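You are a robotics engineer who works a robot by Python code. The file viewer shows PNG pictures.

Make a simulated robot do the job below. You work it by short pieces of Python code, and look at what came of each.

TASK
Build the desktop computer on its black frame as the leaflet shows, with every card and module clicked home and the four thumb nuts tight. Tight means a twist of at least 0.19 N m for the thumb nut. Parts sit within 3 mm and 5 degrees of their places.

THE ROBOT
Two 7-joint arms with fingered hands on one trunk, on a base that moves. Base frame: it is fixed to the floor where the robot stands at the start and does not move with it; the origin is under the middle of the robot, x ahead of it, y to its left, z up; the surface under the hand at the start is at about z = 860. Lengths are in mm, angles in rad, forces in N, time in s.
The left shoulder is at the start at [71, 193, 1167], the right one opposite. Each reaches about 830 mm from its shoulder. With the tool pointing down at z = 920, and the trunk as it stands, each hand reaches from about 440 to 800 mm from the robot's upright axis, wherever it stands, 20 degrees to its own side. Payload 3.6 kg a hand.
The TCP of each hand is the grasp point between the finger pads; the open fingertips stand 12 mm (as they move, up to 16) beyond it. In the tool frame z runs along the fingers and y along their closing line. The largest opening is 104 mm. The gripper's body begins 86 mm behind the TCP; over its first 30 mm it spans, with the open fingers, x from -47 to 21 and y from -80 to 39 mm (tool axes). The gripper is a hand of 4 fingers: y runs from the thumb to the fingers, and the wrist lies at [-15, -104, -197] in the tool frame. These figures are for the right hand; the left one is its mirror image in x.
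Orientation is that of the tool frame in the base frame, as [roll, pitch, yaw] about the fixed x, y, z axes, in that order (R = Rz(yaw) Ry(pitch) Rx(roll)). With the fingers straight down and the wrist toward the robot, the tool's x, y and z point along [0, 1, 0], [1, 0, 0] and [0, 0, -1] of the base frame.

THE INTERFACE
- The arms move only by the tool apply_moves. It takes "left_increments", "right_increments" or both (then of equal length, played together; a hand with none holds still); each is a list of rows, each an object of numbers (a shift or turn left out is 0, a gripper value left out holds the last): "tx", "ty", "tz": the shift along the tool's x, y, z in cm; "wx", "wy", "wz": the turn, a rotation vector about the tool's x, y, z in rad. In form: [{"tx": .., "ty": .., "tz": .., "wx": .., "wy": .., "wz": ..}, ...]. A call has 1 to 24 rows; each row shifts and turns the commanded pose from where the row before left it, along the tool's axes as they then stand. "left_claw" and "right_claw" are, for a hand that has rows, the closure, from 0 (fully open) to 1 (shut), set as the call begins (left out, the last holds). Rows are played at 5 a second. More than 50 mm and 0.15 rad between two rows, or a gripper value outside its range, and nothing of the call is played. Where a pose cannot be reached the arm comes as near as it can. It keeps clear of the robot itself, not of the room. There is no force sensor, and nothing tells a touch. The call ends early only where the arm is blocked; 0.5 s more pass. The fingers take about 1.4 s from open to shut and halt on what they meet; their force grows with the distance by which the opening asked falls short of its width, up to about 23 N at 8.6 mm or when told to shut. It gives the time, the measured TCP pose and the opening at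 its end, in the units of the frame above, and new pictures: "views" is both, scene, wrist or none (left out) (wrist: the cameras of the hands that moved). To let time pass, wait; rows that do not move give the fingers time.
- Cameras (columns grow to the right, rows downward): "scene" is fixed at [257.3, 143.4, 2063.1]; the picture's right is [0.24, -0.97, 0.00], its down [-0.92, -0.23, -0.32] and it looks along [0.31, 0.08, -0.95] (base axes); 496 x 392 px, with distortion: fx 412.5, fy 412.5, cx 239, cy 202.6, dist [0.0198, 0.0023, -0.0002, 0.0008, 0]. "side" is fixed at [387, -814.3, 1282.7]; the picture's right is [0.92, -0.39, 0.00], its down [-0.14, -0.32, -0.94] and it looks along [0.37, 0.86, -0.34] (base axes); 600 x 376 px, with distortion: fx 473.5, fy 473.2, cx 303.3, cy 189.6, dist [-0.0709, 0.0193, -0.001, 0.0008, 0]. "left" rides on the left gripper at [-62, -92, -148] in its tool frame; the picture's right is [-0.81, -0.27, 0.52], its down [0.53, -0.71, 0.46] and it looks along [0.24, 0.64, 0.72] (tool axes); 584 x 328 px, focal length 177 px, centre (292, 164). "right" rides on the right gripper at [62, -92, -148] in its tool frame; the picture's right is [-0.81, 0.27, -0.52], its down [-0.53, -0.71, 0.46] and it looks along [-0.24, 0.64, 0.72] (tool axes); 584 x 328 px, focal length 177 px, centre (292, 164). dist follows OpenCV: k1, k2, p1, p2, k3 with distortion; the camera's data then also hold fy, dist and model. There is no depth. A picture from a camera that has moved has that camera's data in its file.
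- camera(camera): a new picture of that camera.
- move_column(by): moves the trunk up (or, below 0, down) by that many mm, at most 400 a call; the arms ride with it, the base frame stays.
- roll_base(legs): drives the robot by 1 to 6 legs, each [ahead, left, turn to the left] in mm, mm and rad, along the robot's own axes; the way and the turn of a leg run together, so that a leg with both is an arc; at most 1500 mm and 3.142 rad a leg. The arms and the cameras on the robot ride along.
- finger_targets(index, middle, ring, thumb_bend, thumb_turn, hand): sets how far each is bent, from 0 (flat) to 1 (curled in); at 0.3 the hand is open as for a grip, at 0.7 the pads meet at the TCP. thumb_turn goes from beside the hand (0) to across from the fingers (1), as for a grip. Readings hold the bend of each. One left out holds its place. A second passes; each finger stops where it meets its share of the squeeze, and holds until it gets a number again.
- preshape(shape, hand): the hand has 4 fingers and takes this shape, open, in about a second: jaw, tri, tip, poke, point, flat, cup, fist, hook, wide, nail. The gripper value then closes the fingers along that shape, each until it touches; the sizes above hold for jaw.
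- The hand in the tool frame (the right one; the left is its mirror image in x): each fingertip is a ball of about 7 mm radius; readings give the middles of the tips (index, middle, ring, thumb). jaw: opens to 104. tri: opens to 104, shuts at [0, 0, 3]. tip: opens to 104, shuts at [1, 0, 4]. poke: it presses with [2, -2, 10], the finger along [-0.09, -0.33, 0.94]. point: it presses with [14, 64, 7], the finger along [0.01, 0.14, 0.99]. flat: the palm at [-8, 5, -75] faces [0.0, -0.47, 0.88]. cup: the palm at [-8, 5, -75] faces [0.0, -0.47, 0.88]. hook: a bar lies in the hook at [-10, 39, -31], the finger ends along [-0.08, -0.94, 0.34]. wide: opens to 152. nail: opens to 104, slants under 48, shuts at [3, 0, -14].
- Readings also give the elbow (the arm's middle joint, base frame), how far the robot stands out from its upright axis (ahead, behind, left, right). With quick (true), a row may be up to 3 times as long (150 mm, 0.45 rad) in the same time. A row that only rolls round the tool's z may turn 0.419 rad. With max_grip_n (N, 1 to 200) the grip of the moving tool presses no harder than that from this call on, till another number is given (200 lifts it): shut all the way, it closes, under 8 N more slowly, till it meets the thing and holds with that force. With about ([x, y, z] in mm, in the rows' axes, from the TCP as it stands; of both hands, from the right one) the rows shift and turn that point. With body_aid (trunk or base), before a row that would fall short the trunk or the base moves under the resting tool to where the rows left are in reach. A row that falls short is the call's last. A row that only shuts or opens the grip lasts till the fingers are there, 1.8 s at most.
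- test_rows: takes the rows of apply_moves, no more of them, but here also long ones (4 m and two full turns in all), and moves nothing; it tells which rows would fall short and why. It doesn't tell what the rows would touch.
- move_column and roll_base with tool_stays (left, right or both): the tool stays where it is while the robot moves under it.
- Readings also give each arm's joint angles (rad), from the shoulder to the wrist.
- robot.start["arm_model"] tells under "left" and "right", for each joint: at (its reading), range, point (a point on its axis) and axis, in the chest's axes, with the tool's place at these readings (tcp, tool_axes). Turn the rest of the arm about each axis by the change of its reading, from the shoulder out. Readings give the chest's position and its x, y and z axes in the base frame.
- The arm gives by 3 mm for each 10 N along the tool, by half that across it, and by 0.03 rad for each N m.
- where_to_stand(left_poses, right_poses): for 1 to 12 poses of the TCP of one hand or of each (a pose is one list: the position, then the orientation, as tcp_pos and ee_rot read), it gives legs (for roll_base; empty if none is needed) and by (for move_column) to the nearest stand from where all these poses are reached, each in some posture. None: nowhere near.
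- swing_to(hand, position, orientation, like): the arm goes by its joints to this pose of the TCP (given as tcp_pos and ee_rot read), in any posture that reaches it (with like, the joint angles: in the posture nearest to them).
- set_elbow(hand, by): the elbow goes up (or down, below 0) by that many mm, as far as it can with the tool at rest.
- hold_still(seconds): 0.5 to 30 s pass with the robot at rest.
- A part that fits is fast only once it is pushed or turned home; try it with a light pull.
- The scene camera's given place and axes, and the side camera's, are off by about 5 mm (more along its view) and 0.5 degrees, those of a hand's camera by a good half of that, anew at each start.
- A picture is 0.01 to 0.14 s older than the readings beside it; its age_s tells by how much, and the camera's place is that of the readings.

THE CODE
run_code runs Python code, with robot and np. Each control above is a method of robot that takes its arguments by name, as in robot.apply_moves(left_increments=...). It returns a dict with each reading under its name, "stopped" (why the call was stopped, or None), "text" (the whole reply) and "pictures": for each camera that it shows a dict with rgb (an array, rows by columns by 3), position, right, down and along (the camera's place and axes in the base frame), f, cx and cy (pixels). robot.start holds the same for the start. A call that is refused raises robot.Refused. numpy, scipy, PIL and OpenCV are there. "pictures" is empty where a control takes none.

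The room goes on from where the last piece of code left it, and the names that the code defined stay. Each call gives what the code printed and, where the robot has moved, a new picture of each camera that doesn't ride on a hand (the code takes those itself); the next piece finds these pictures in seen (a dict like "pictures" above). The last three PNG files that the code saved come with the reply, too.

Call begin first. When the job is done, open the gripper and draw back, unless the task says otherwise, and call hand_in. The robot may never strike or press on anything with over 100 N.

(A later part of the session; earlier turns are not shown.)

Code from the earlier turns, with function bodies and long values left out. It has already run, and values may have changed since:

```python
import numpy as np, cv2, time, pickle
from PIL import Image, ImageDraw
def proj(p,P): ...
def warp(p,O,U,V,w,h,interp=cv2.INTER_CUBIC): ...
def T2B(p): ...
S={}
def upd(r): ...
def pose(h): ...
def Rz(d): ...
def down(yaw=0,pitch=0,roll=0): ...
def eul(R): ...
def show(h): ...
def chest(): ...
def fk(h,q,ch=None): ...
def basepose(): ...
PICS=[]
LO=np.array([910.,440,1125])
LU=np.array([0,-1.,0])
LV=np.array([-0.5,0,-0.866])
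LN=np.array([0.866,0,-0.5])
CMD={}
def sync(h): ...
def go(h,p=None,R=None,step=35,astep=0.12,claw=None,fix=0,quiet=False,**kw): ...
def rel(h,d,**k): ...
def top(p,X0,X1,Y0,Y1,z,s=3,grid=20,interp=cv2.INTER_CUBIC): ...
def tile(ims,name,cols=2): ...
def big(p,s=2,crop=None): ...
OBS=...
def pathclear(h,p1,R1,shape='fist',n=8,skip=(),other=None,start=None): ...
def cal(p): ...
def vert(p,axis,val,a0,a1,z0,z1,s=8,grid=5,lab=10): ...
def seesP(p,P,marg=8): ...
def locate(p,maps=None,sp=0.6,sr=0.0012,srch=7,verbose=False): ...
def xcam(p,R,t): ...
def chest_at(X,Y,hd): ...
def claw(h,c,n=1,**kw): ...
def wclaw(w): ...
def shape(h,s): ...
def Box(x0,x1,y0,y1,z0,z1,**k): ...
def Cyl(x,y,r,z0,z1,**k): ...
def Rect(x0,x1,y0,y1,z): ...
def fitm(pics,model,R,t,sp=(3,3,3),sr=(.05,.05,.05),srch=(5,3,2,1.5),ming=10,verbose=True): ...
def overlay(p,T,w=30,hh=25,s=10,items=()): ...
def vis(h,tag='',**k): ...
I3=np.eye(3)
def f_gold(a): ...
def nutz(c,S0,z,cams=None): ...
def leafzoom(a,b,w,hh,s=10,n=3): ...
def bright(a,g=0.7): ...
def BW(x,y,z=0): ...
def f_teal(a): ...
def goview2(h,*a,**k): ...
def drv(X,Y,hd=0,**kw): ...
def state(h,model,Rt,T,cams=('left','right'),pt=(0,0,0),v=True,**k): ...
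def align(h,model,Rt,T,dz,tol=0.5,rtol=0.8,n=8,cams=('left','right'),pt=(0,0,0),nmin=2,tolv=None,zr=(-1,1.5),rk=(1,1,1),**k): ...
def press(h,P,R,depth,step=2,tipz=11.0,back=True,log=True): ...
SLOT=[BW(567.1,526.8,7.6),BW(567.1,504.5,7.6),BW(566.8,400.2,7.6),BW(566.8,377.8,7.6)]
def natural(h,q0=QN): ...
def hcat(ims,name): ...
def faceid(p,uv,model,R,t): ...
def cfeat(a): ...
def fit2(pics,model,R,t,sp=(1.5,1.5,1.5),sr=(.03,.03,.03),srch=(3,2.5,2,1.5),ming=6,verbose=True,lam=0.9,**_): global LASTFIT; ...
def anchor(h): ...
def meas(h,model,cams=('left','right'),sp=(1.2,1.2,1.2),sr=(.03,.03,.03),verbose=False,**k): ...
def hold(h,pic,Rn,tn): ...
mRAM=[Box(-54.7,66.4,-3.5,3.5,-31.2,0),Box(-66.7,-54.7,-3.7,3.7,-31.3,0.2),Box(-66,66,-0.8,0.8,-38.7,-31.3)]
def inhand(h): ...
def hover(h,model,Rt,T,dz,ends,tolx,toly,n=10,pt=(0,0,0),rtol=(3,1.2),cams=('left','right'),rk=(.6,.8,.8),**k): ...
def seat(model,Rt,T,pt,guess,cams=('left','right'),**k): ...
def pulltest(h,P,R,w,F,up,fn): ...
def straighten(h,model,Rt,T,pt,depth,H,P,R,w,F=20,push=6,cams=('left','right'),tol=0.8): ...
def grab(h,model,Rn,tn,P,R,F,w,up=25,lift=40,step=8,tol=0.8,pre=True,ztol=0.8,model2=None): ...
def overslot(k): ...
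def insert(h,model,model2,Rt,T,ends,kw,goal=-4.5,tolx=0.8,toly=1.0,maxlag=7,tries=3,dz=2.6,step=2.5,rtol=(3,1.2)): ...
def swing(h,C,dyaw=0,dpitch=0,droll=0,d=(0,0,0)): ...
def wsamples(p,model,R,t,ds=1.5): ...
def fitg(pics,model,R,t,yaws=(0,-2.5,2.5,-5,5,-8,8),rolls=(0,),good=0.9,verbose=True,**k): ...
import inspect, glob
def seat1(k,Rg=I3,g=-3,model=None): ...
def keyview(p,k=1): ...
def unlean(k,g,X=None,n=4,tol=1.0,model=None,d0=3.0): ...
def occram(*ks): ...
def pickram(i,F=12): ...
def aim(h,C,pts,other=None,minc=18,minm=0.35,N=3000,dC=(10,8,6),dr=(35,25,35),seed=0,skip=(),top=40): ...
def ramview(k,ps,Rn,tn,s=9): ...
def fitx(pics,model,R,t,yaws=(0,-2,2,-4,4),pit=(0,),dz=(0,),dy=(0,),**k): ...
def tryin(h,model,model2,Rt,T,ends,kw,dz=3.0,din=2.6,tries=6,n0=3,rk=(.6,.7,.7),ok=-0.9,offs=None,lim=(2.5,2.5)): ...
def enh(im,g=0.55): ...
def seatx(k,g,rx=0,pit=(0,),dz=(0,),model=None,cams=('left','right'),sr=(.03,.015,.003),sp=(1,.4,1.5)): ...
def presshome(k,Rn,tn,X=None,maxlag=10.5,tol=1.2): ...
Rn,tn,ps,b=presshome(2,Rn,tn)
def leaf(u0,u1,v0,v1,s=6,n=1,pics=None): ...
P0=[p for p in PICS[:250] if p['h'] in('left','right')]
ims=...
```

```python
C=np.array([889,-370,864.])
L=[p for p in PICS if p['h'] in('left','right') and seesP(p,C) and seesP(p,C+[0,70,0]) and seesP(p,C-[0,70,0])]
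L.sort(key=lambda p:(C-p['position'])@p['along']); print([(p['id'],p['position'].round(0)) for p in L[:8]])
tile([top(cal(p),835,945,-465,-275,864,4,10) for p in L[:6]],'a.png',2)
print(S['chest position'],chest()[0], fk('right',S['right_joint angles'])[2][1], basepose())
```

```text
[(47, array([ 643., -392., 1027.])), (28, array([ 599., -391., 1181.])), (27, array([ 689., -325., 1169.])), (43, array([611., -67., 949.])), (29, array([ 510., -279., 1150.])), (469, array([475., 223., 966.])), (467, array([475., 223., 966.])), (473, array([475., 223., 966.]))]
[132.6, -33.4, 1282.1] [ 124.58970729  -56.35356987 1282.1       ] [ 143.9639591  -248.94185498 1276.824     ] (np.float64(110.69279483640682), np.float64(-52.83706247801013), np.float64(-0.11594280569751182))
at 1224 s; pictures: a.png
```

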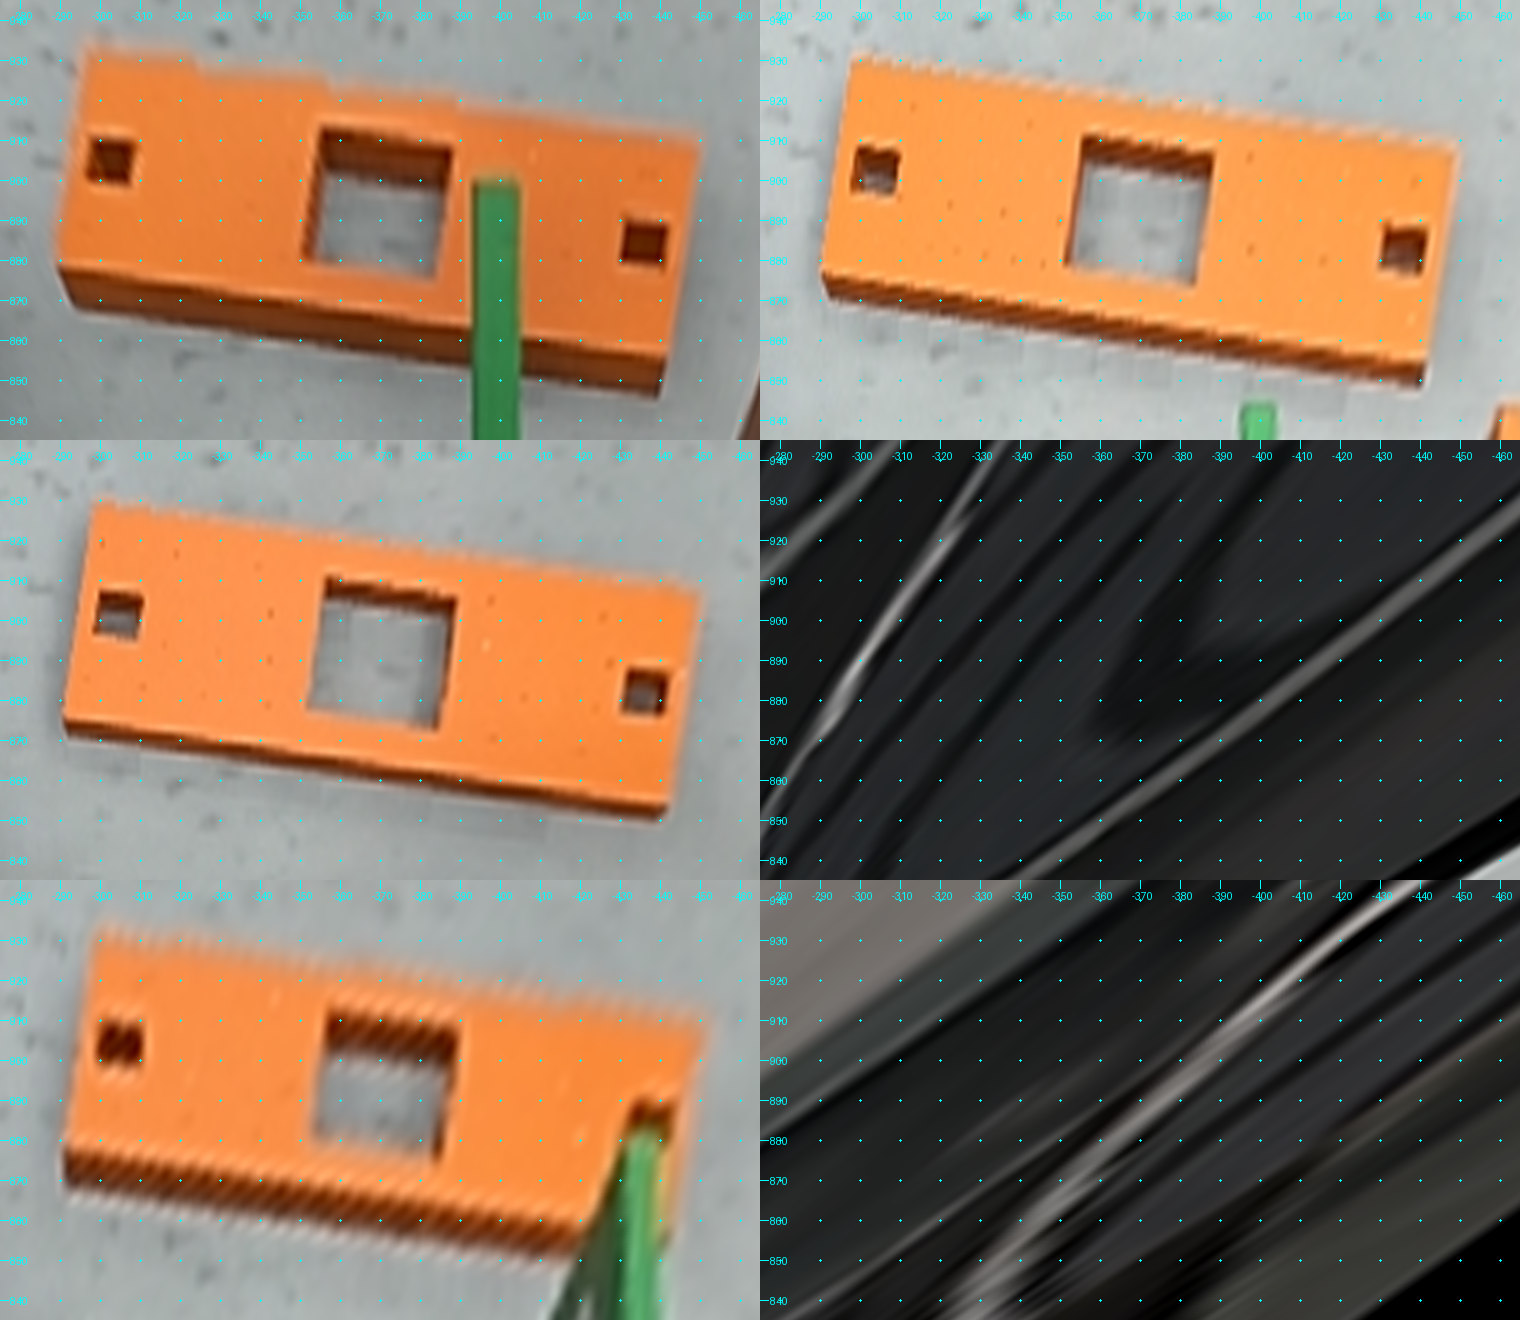

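```python
def plate(L=150,W=54,H=8,w=33,hh=11.3,hx=65.3):
    return [Box(-L/2,L/2,-W/2,W/2,-H,0),Rect(-w/2,w/2,-w/2,w/2,0),Rect(hx-hh/2,hx+hh/2,-hh/2,hh/2,0),Rect(-hx-hh/2,-hx+hh/2,-hh/2,hh/2,0)]
pp=[locate(PICS[i]) for i in (47,28,27,29)]; print([p['n'] for p in pp])
Rp,tpl=fitm(pp,plate(),Rz(82),np.array([888,-369,868.]),sp=(3,3,3),sr=(.002,.002,.05))
ims=[]
for p in pp[:3]:
    q=xcam(p,Rp,tpl); ims.append(top(q,-82,82,-36,36,0,6,5).rotate(-90,expand=True))
tile(ims,'a.png',1)
go('right',[566,87,960],down(90),quiet=True); ims=[]
for s_ in ('tri','jaw','nail'):
    shape('right',s_) if False else None
claw('right',wclaw(53)); p=vis('left'); print(S['right_fingertips'],S['right_width']); P,R=pose('right')
vert(p,'x',P[0],20,155,930,1040,8,5).save('b.png'); print(P)
```

```text
[4, 30, 18, 86]
fit [ 888.94 -369.6   867.9 ] rot [81.5 -0.   0.1] n [512, 526, 526, 517] inl 0.83
[[8.7, 33.3, 4.2], [-8.2, 33.9, 3.7], [-24.6, -7.2, -55.7], [-0.7, -34.7, 3.3]] 52.3
[567.14552105  84.60430224 958.        ]
at 1226 s; pictures: scene, side, a.png, b.png
```

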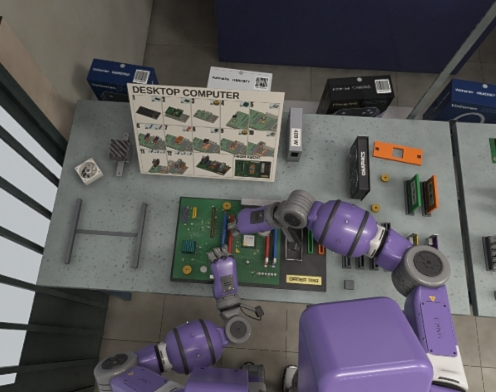

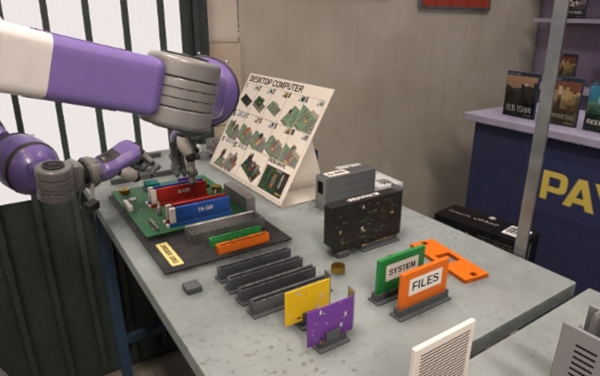

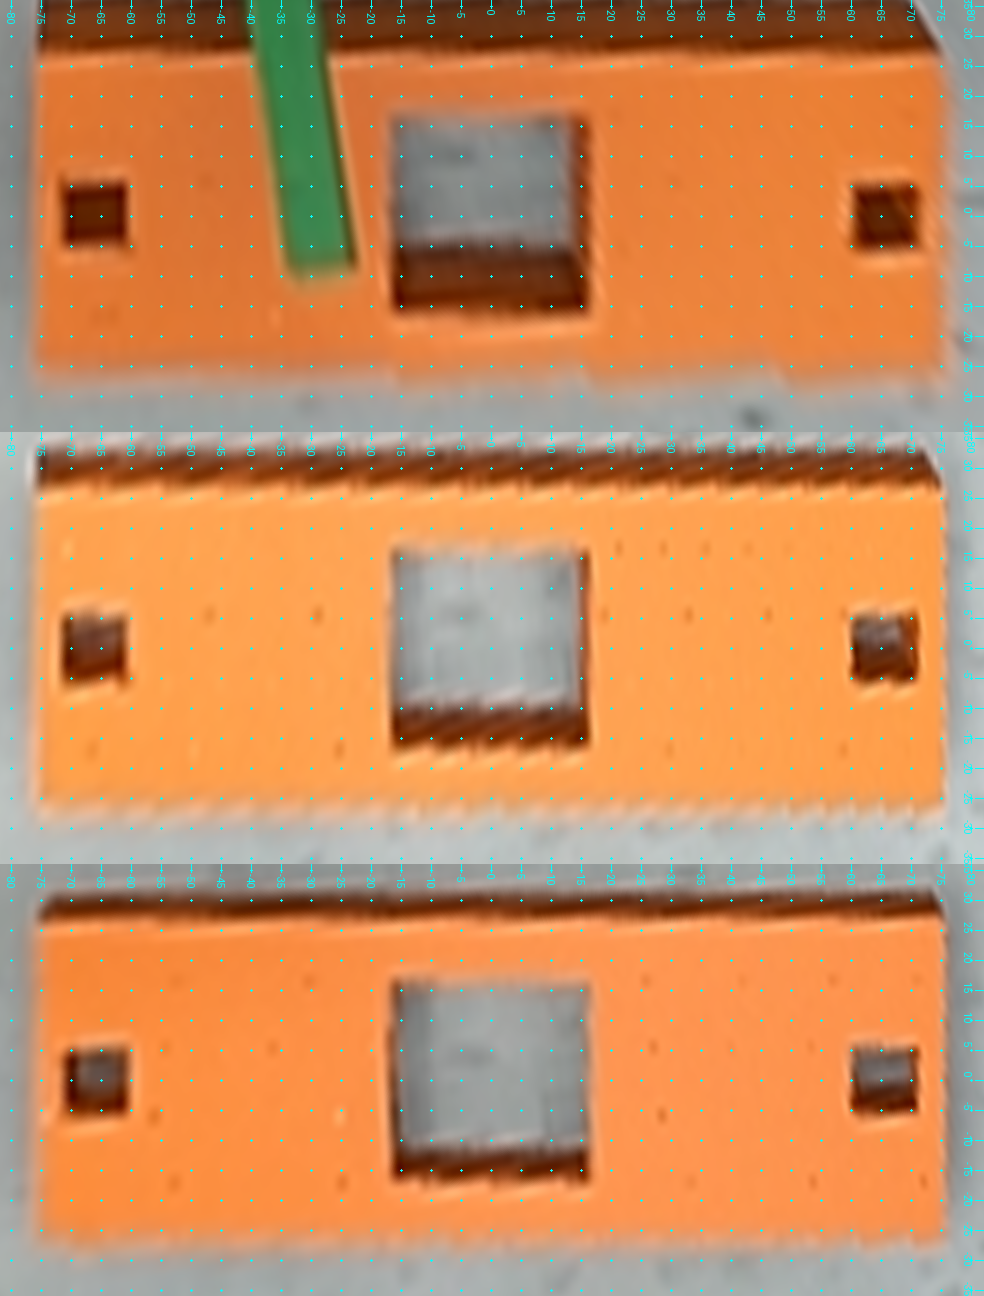

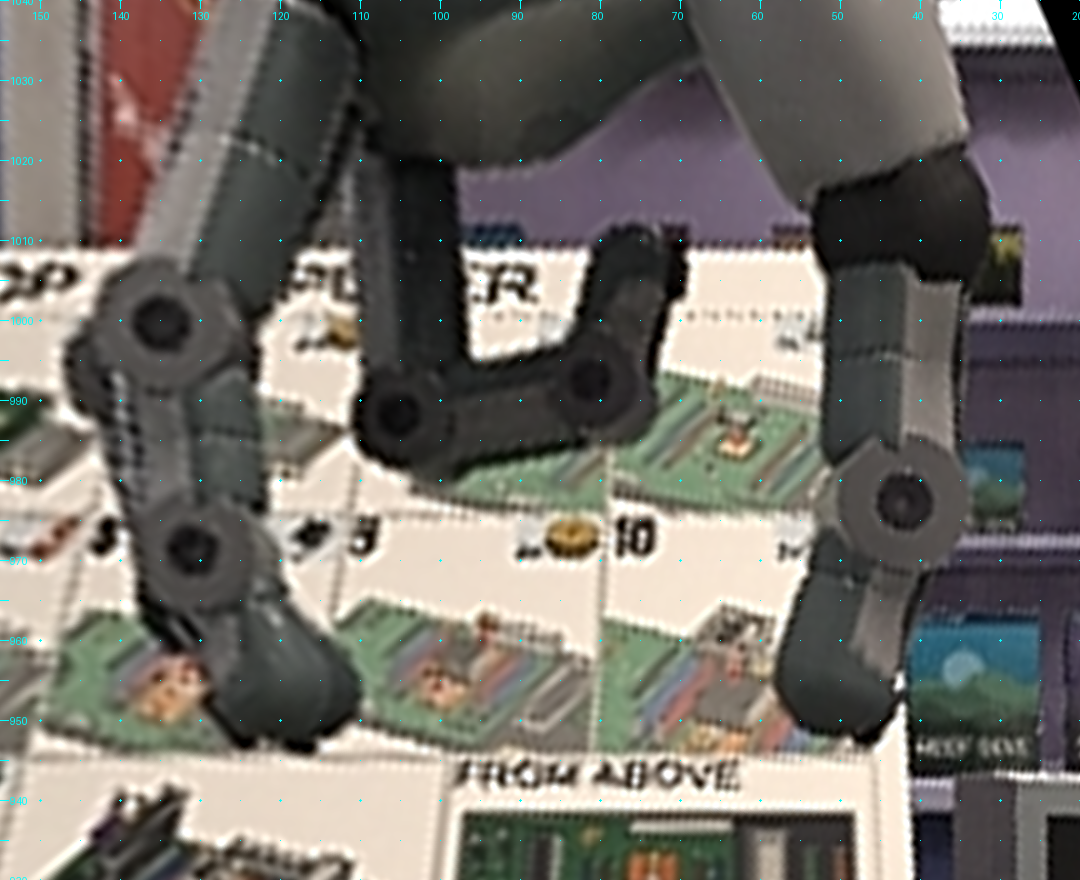

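```python
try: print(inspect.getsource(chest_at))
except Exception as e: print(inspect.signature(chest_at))
print({k:v for k,v in S.items() if not k.startswith(('left','right','text'))})
def wts(h,poses):
    r=robot.where_to_stand(**{h+'_poses':[[float(x) for x in T2B(P)]+eul(R) for P,R in poses]}); print(r['text'][:500]); return r
u=Rp@[1,0,0]; Pg=tpl-u*(16.5+75.5)/2+[0,0,3]; print(Pg)
for roll in (0,15,-15):
    R=down(81.5,0,roll); print(roll,(Pg+R@[-15,-104,-197]).round(0)); wts('right',[(Pg,R),(Pg+[0,0,100],R)])
```

```text
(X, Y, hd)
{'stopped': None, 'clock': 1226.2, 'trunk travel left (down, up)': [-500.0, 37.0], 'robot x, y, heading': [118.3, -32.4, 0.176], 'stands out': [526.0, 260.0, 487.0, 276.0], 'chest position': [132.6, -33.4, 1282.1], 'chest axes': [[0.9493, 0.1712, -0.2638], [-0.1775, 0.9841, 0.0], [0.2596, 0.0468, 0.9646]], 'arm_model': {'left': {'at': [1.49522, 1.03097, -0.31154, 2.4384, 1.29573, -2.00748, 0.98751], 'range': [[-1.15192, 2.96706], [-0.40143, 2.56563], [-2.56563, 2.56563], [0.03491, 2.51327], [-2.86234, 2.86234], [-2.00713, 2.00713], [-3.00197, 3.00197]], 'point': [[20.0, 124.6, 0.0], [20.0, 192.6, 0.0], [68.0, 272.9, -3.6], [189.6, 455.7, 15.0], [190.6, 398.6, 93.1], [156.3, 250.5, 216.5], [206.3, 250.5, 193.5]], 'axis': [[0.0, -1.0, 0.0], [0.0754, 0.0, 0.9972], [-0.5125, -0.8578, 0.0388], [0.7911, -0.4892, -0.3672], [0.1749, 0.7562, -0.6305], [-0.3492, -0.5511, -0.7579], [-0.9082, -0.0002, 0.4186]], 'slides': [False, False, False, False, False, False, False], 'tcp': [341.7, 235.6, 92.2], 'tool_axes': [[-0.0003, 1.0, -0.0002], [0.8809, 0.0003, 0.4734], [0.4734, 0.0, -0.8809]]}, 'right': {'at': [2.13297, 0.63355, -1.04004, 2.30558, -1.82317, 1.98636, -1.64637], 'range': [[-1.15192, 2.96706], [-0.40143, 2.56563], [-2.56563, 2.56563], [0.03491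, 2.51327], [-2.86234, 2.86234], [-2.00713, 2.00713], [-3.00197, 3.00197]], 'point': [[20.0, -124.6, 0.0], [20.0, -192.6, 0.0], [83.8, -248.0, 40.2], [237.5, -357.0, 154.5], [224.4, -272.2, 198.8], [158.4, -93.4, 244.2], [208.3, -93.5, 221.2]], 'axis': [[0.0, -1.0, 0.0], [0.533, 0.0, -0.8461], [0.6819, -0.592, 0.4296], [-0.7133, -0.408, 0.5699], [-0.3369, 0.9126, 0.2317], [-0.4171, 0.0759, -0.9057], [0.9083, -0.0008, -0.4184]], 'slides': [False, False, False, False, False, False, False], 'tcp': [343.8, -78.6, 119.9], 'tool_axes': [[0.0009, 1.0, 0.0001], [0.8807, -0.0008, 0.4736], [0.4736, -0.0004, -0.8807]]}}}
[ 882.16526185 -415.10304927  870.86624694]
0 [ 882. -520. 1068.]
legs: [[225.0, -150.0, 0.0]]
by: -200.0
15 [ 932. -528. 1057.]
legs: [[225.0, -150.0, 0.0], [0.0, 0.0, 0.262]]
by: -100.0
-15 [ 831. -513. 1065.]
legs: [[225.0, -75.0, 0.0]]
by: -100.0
at 1226 s; pictures: scene, side
```

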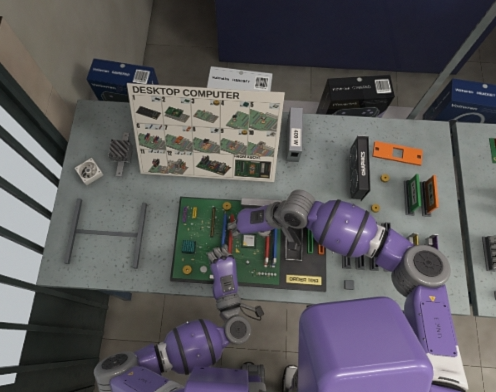

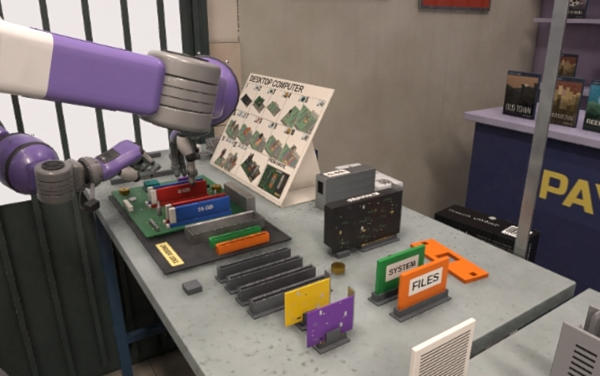

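```python
claw('right',1,max_grip_n=8)
go('right',[566,60,1010],down(60),quiet=True); pa=vis('right'); pl=vis('left')
go('right',[590,-230,1000],down(20),quiet=True); pb=vis('right'); go('right',[600,-200,1000],down(90),quiet=True); pc=vis('right')
mPOST=[Cyl(0,0,5,-20,0,nobot=True),Cyl(0,0,2.5,0,12,nobot=True)]
PO=[]
for c in ([501.5,87,899.7],[631.7,87.4,899.7]):
    R_,t_=fitm([pa,pl],mPOST,I3,np.array(c),sp=(1,1,1),sr=(1e-4,)*3,srch=(2,1.5,1)); PO.append(t_)
hcat([overlay(q,t+[0,0,-2],14,22,12,[(mPOST,I3,t)]) for t in PO for q in (pa,pl)],'a.png')
tile([top(pb,495,665,-345,-180,880,5,10),top(pc,495,665,-345,-180,880,5,10)],'b.png')
print(pb['position'],pc['position'])
```

```text
fit [501.66  87.26 899.82] rot [-0. -0. -0.] n [67, 63] inl 0.49
fit [631.78  87.42 900.09] rot [-0.  0.  0.] n [5, 60] inl 0.54
[ 478.84563676 -205.9968621  1146.44707528] [ 537.91532295 -295.80655816 1144.67859243]
at 1235 s; pictures: scene, side, a.png, b.png
```

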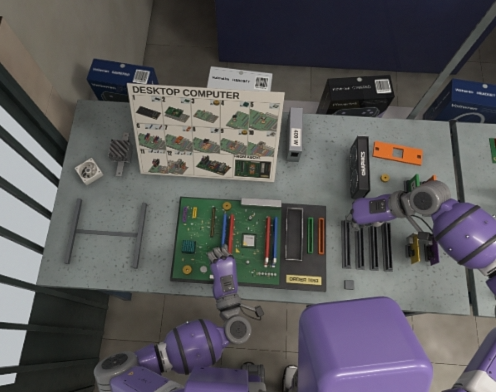

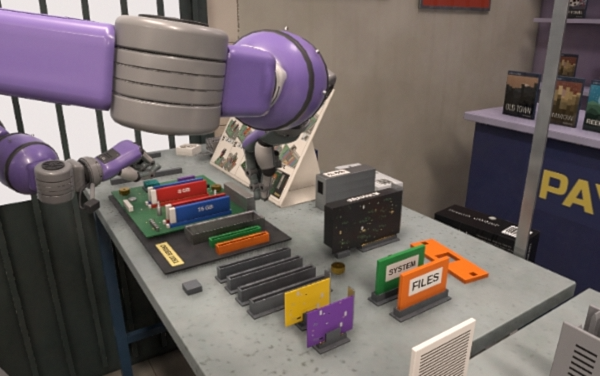

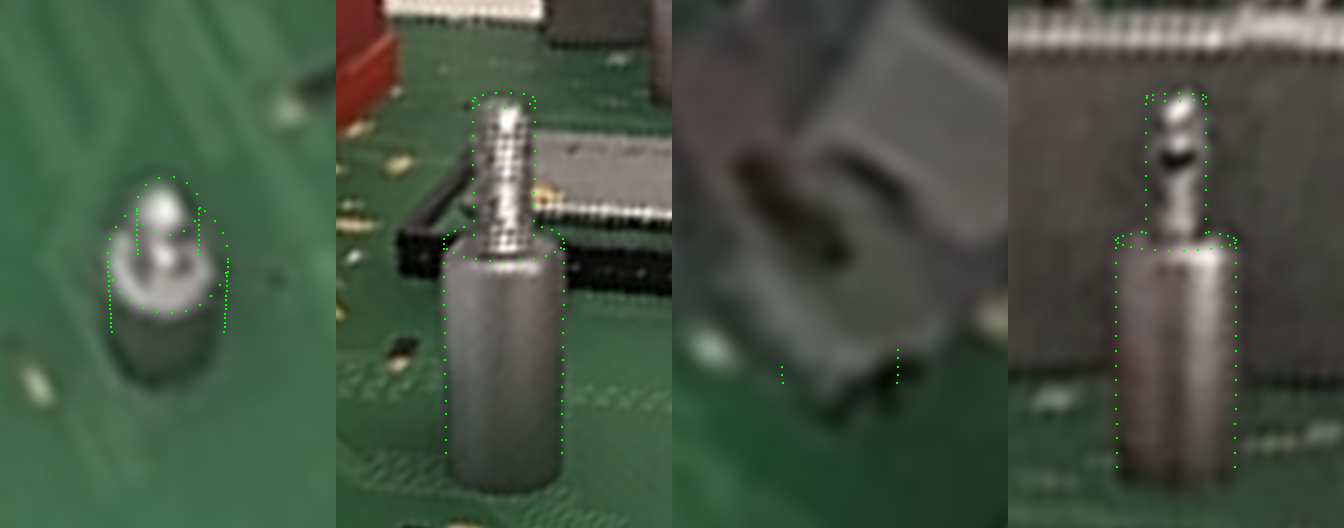

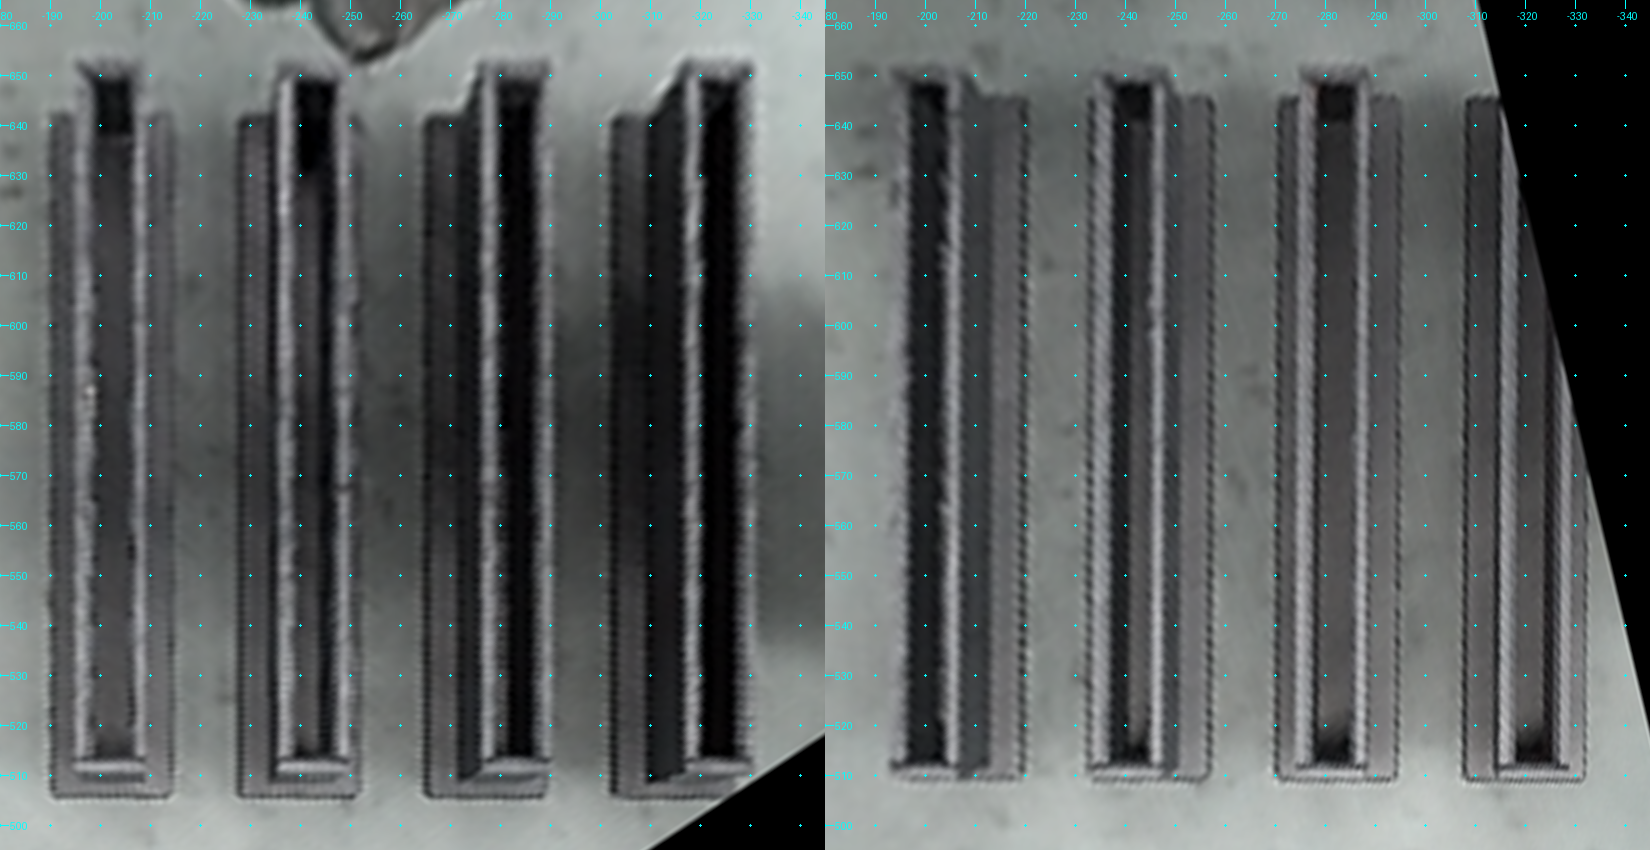

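```python
OBS['ram']=(507,653,-335,-188,860,887)
go('left',CMD['left'][0]+[0,20,60],quiet=True)
Pl=np.array([470,300,1120.]); Rl=down(-20,35,0); print(pathclear('left',Pl,Rl)); go('left',Pl,Rl,quiet=True)
Pr=np.array([600,-270,1130.]); Rr=down(0,20); print(pathclear('right',Pr,Rr,'shut')); go('right',Pr,Rr,quiet=True)
show('left'); show('right')
def column(by):
    e={h:(pose(h)[1].T@(CMD[h][0]-pose(h)[0]),pose(h)[1].T@CMD[h][1]) for h in CMD}
    r=upd(robot.move_column(by=float(by)))
    for h in e: P,R=pose(h); CMD[h]=(P+R@e[h][0],R@e[h][1])
    print('chest',chest()[0].round(0),S['stands out'])
drv(180,-150); column(-100); show('left'); show('right')
```

```text
((101.8, 'ramA'), np.float64(0.0), np.float64(24.7))
clock: 1236.7
left_tcp_pos: [459.2, 311.4, 1036.1]
left_ee_rot: [2.314, -0.244, 1.908]
left_width: 0.1
left_shape: fist
left_bend: [1.0, 1.0, 1.0, 0.85, 0.85]
left_fingertips: [[-5.0, -4.6, -58.0], [10.2, -7.5, -57.7], [25.5, -8.6, -62.7], [-19.1, 17.6, -18.2]]
left_joint angles: [0.407, 1.358, -0.986, 2.512, -0.794, -1.349, 1.578]
left_elbow: [92.5, 456.6, 1189.3]
left hand out of reach, approach
((87.6, 'gpu'), np.float64(0.19), np.float64(0.0))
left pos [ 507.3  225.6 1036.2] ypr [-5.6 45.8 20.2] w 0.1 q [0.407, 1.354, -0.986, 2.51, -0.796, -1.351, 1.574] elb [ 174.  436. 1189.] t 1239.9
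right pos [ 599.4 -268.4 1129.4] ypr [-0.2 20.1 -0. ] w 0.0 q [1.773, 1.208, -1.491, 2.328, 0.627, -1.216, 1.292] elb [ 279. -531. 1271.] t 1239.9
base [ 187.2 -153.7    0.3]
STOPPED: the arm was blocked; the commanded pose is now the measured one
chest [ 234. -153. 1195.] [522.0, 260.0, 560.0, 542.0]
left pos [563.3 128.1 890.6] ypr [-5.9 34.  20.2] w 0.1 q [0.251, 1.34, -0.775, 2.541, -0.75, -1.312, 1.491] elb [ 249.  336. 1095.] t 1243.6
right pos [ 674.5 -364.8 1036.3] ypr [ 0.3 19.6 -0. ] w 0.0 q [1.314, 1.162, -0.766, 2.445, 0.606, -1.403, 1.105] elb [ 373. -621. 1110.] t 1243.6
at 1244 s; pictures: scene, side
```

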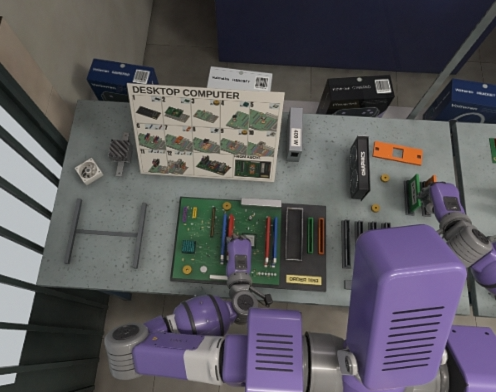

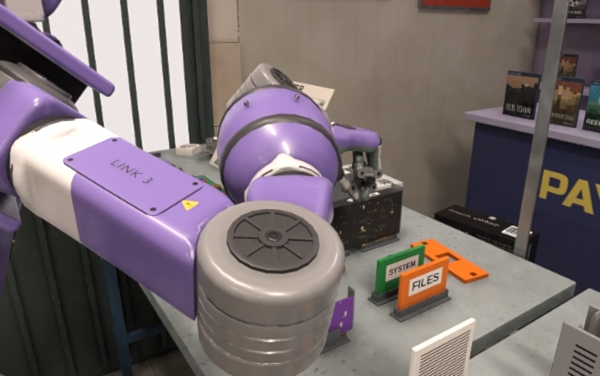

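```python
sync('left'); sync('right')
print(S['text'][:1500])
pl=vis('left'); pr=vis('right'); P,R=pose('left'); print(P,pl['tool'][0],(P+np.array(S['left_fingertips'])@R.T).round(1))
big(pl,2).save('a.png'); big(seen['scene'],5,(160,180,330,320)).save('b.png'); big(pr,2).save('c.png')
```

```text
clock: 1243.6
left_tcp_pos: [531.7, 225.8, 890.6]
left_ee_rot: [2.518, -0.29, 1.848]
left_width: 0.1
left_shape: fist
left_bend: [1.0, 1.0, 1.0, 0.85, 0.85]
left_fingertips: [[-5.0, -4.6, -58.0], [10.2, -7.5, -57.7], [23.8, -10.9, -61.3], [-19.1, 17.6, -18.2]]
left_joint angles: [0.251, 1.34, -0.775, 2.541, -0.75, -1.312, 1.491]
left_elbow: [185.8, 375.1, 1094.8]
right_tcp_pos: [728.4, -239.6, 1036.3]
right_ee_rot: [2.8, 0.0, 1.754]
right_width: 0.0
right_shape: tri
right_bend: [0.71, 0.71, 1.0, 0.71, 1.0]
right_fingertips: [[7.8, 1.1, 3.8], [-9.0, 1.9, 2.7], [-24.7, -4.2, -65.8], [-0.1, -4.5, 2.2]]
right_joint angles: [1.314, 1.162, -0.766, 2.445, 0.606, -1.403, 1.105]
right_elbow: [476.9, -545.5, 1110.1]
trunk travel left (down, up): [-416.0, 120.0]
robot x, y, heading: [211.6, -118.1, 0.183]
stands out: [522.0, 260.0, 560.0, 542.0]
chest position: [256.9, -109.0, 1195.5]
chest axes: [[0.8795, 0.1624, -0.4474], [-0.1817, 0.9834, -0.0002], [0.4399, 0.0815, 0.8943]]
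stopped: the arm was blocked; the commanded pose is now the measured one
the left hand was carried 16.0 mm aside
[563.28253912 128.07541185 890.6       ] [563.31007455 128.49830482 890.47693275] [[527.6 107.  931.7]
 [523.9 121.8 934.2]
 [517.8 134.  939. ]
 [569.4 103.1 909.1]]
at 1244 s; pictures: a.png, b.png, c.png
```

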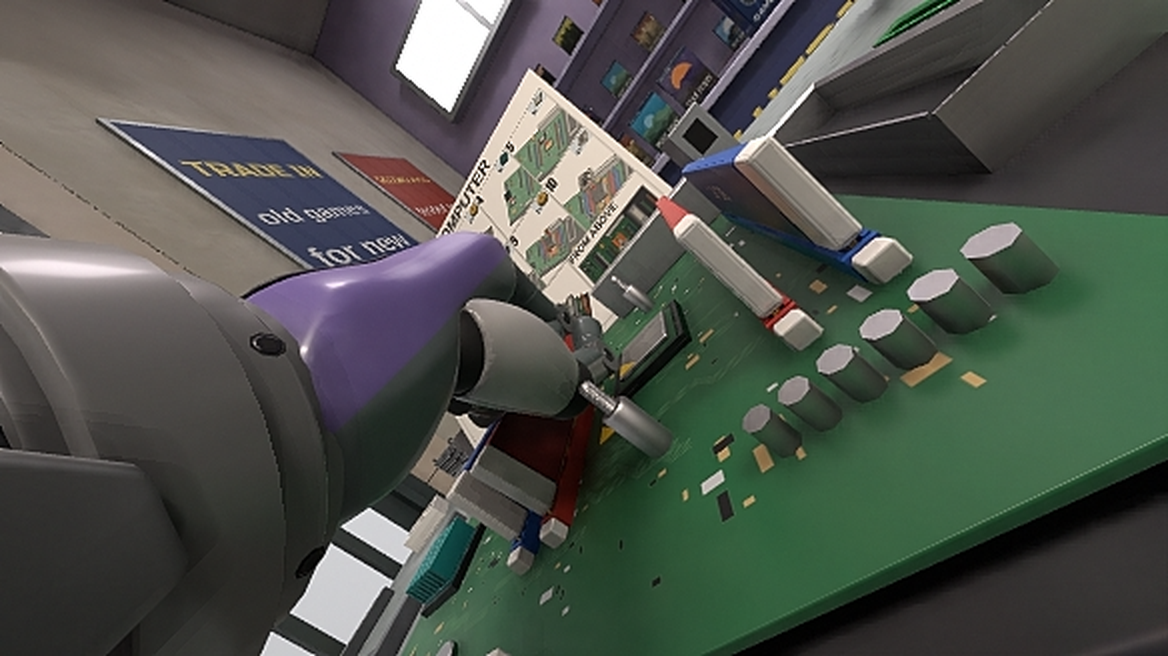

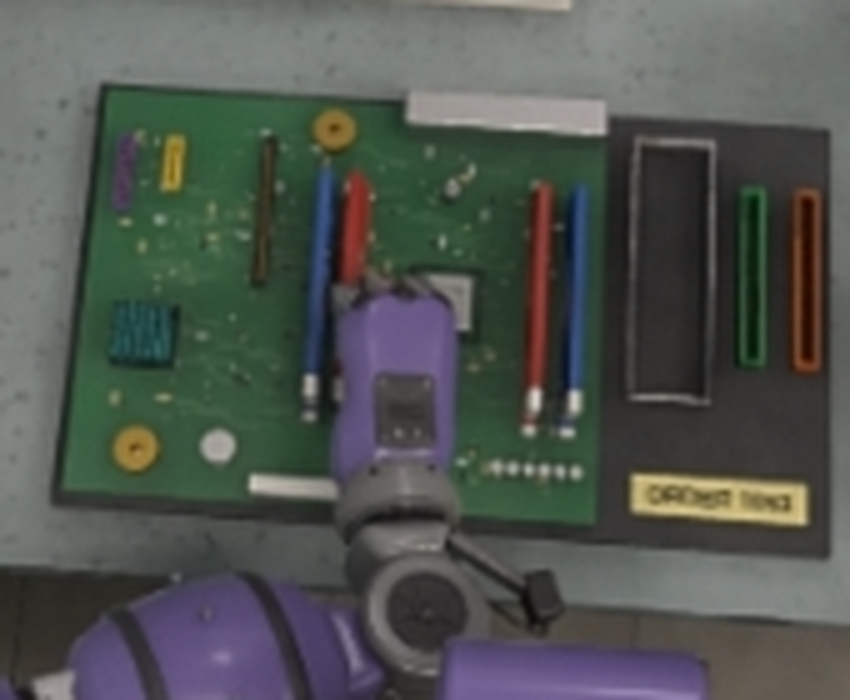

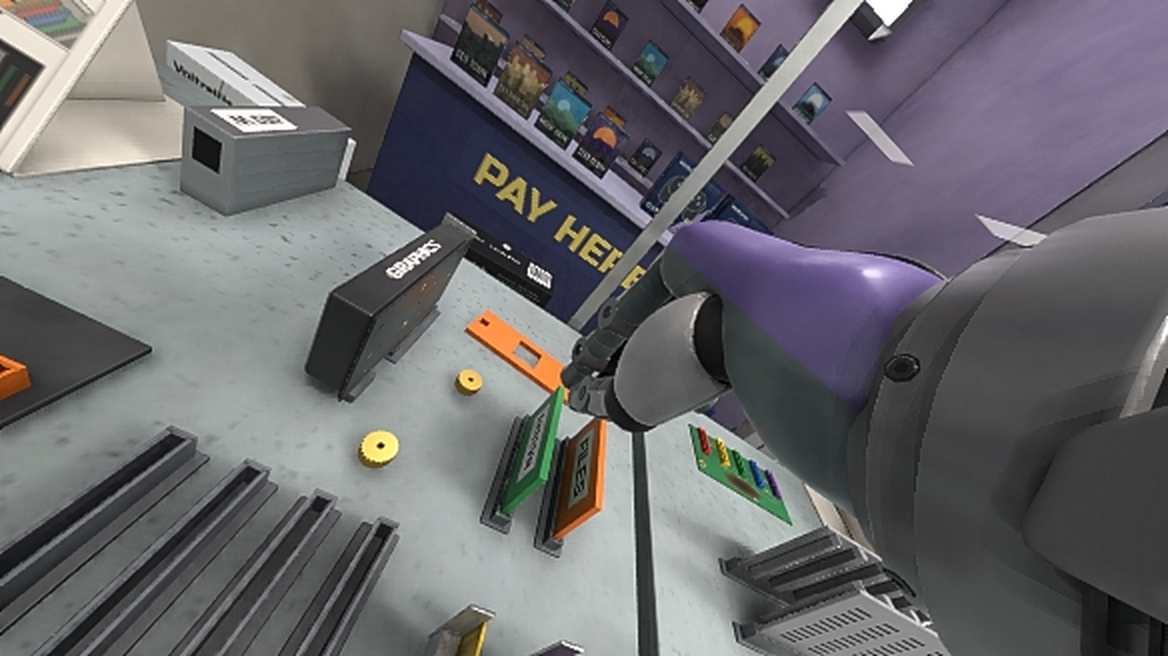

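```python
r=upd(robot.move_column(by=30.0)); sync('left'); sync('right'); show('left'); print(r['text'][-200:])
if not r['stopped']:
    r=upd(robot.move_column(by=55.0)); sync('left'); sync('right'); show('left'); print(r['text'][-200:])
pl=vis('left'); big(pl,2).save('a.png')
```

```text
left pos [570.5 128.  940.9] ypr [-5.8 38.4 20.4] w 0.1 q [0.248, 1.333, -0.784, 2.531, -0.785, -1.316, 1.51] elb [ 244.  338. 1124.] t 1244.8
eading: [211.6, -118.2, 0.183]
stands out: [522.0, 260.0, 560.0, 514.0]
chest position: [246.4, -111.2, 1228.2]
chest axes: [[0.9027, 0.1666, -0.3967], [-0.1814, 0.9834, 0.0], [0.3902, 0.072, 0.9179]]
left pos [570.  128.6 995.2] ypr [-5.8 38.2 20.5] w 0.1 q [-0.173, 1.035, -0.318, 2.464, -0.691, -1.066, 1.215] elb [ 170.  303. 1115.] t 1246.0
ading: [211.6, -118.3, 0.183]
stands out: [522.0, 260.0, 533.0, 481.0]
chest position: [220.3, -117.1, 1284.3]
chest axes: [[0.9496, 0.1752, -0.2599], [-0.1814, 0.9834, 0.0], [0.2556, 0.0471, 0.9656]]
at 1246 s; pictures: scene, side, a.png
```

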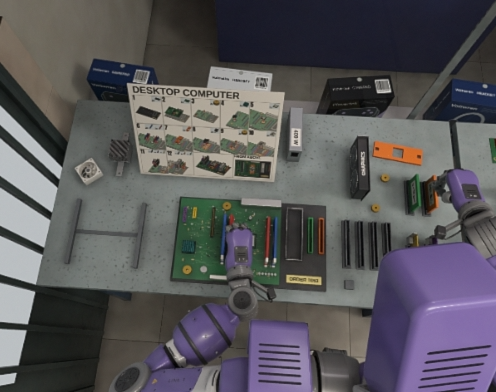

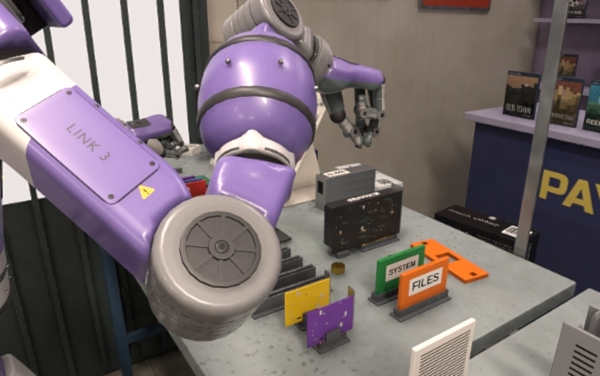

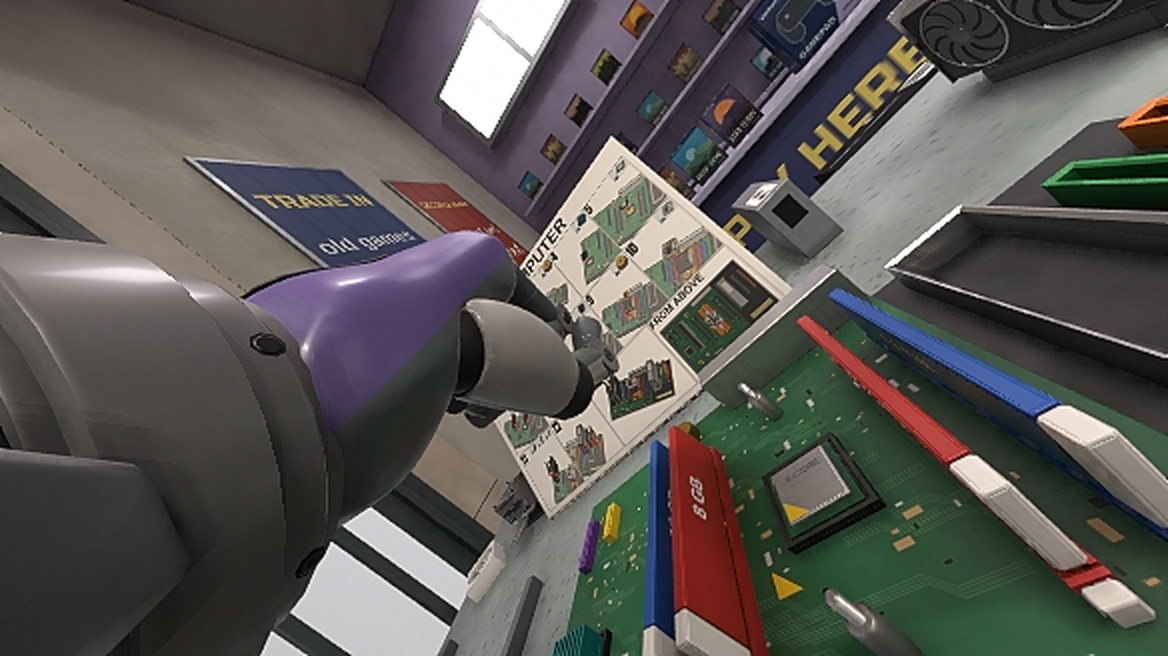

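```python
def sgo(h,P,R,shape='fist',minc=15,skip=(),other=None,**k):
    "a move that is tested first and must arrive"
    c=pathclear(h,P,R,shape,skip=skip,other=other)
    if c[0][0]<minc or c[2]>1.0 or c[1]<0.08: raise RuntimeError(('no way',h,c))
    r=go(h,P,R,quiet=True,**k); e=np.linalg.norm(pose(h)[0]-P)
    if e>8 or r['stopped']: raise RuntimeError(('fell short',h,e))
    return c
go('left',CMD['left'][0]+[30,40,30],quiet=True); show('left')
drv(105,-52)
show('left'); show('right')
print(sgo('left',np.array([560,268,1010.]),down(14,63,-10))); print(sgo('left',np.array([550,268,950.]),down(14,63,-10))); show('left')
print(sgo('right',np.array([600,0,1040.]),down(70),'shut')); print(sgo('right',np.array([566,139,985.]),down(90),'shut'))
occram(2,3)
L=[]
for rx in (-5,-9,-13): L.append((seatx(1,-6,rx,dz=(0,1.5)),LASTSC))
Rn,tn,ps,b=max(L,key=lambda a:a[1])[0]; occram(1); R0_,t0_,_,_=seatx(0,-6,0)
hcat([overlay(ps['left'],SLOT[1]+[-55,10,14],34,34,8,[(mRAM,Rn,tn),(mRAM,R0_,t0_)]),overlay(ps['right'],SLOT[1]+[0,10,18],82,55,5,[(mRAM,Rn,tn),(mRAM,R0_,t0_)])],'a.png')
```

```text
left pos [ 601.2  168.1 1025.5] ypr [-5.8 38.3 20.3] w 0.1 q [-0.202, 1.204, -0.127, 2.428, -0.501, -1.007, 1.292] elb [ 190.  327. 1163.] t 1246.9
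base [101.  -47.3  -0.2]
left pos [ 522.   270.2 1025.9] ypr [-6.3 38.4 20.4] w 0.1 q [-0.201, 1.203, -0.131, 2.429, -0.503, -1.009, 1.29] elb [ 112.  432. 1162.] t 1248.9
right pos [ 590.4 -263.8 1121.9] ypr [-0.2 19.3  0.1] w 0.0 q [0.817, 0.777, -0.335, 2.314, 0.485, -1.567, 0.703] elb [ 276. -455. 1100.] t 1248.9
((83.9, 'nut2'), np.float64(0.12), np.float64(0.0))
((32.5, 'nut2'), np.float64(0.47), np.float64(0.0))
left pos [550.2 268.  949.2] ypr [ 14.2  63.2 -10.3] w 0.1 q [-0.145, 0.696, -0.185, 1.869, -1.789, -0.637, 2.447] elb [  65.  341. 1044.] t 1251.1
((107.0, 'ramR'), np.float64(0.23), np.float64(0.0))
((52.0, 'ramL'), np.float64(0.39), np.float64(0.0))
seat [-0.1 -0.1 -6. ] rot [-5.5 -0.2 -0. ] front -6.2 rear -5.8 top [566.5 142.9 919.8] sc 0.66 err [ 0.2 -2.2 -0.6]
seat [-0.1 -0.2 -5.9] rot [-5.8 -0.2 -0. ] front -6.2 rear -5.7 top [566.5 143.  919.9] sc 0.68 err [ 0.2 -2.2 -0.6]
seat [-0.1 -0.3 -4.2] rot [-12.   -0.1   0. ] front -4.3 rear -4.0 top [566.5 147.  921. ] sc 0.41 err [ 0.2 -2.2 -0.6]
seat [ 0.  -0.1 -6. ] rot [ 0.7 -0.  -0. ] front -6.0 rear -5.9 top [566.5 161.  920. ] sc 0.76 err [ 0.2 -2.2 -0.6]
at 1256 s; pictures: scene, side, a.png
```

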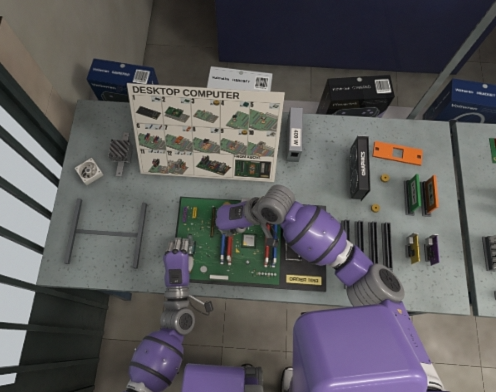

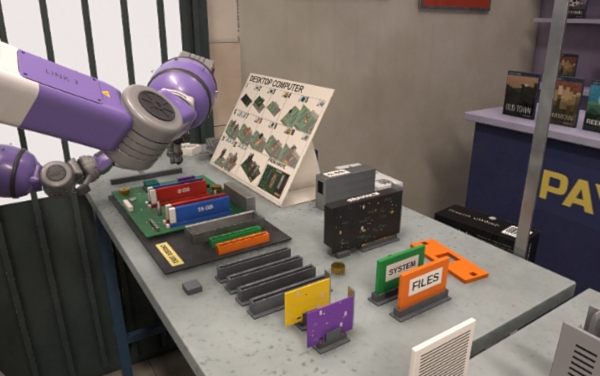

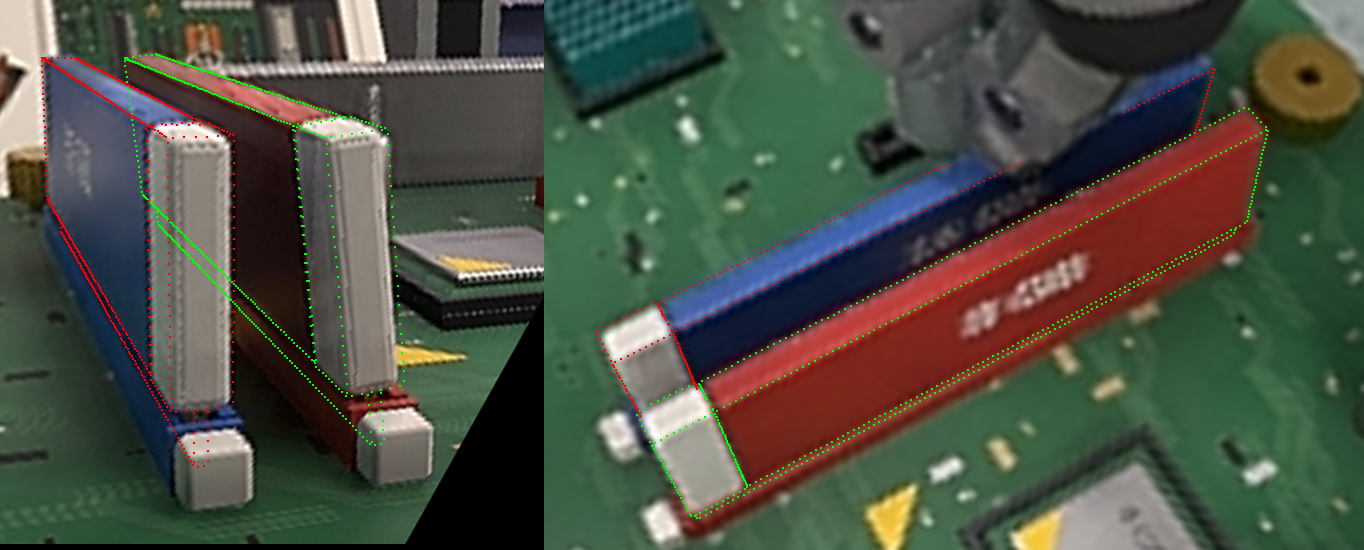

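```python
occram(0,2,3)
Rn,tn,ps,b=presshome(1,Rn,tn,maxlag=6,tol=0.9)
occram(1,2,3); R0_,t0_,_,_=seatx(0,-6,0); occram(0,1,2,3)
hcat([overlay(ps['left'],SLOT[1]+[-55,10,14],34,34,8,[(mRAM,Rn,tn),(mRAM,R0_,t0_)]),overlay(ps['right'],SLOT[1]+[0,10,18],82,55,5,[(mRAM,Rn,tn),(mRAM,R0_,t0_)])],'a.png')
```

```text
seat [-0.2 -0.3 -6.2] rot [-5.7  0.   0. ] front -6.2 rear -6.2 top [566.5 142.8 919.6] sc 0.67 err [-0.5  1.8  3.5]
seat [-0.2 -0.2 -6.1] rot [-4.6  0.   0.1] front -6.1 rear -6.1 top [566.5 142.2 919.8] sc 0.64 err [-0.5  3.3  3.9]
seat [-0.2  0.1 -6. ] rot [-0.8 -0.1  0.1] front -6.1 rear -5.9 top [566.4 139.9 920. ] sc 0.65 err [-1.2  2.7  3.5]
seat [-0.1  0.1 -6. ] rot [-0.  -0.1  0.1] front -6.0 rear -5.9 top [566.5 139.3 920. ] sc 0.67 err [-1.   2.6  5.6]
seat [-0.   0.1 -5.8] rot [ 0.2 -0.2  0.1] front -6.0 rear -5.6 top [566.5 139.2 920.2] sc 0.6 err [0.7 1.2 0.6]
seat [ 0.  -0.1 -5.9] rot [ 0.9 -0.1 -0. ] front -6.0 rear -5.8 top [566.5 160.9 920.1] sc 0.73 err [0.7 1.2 0.6]
at 1263 s; pictures: scene, side, a.png
```

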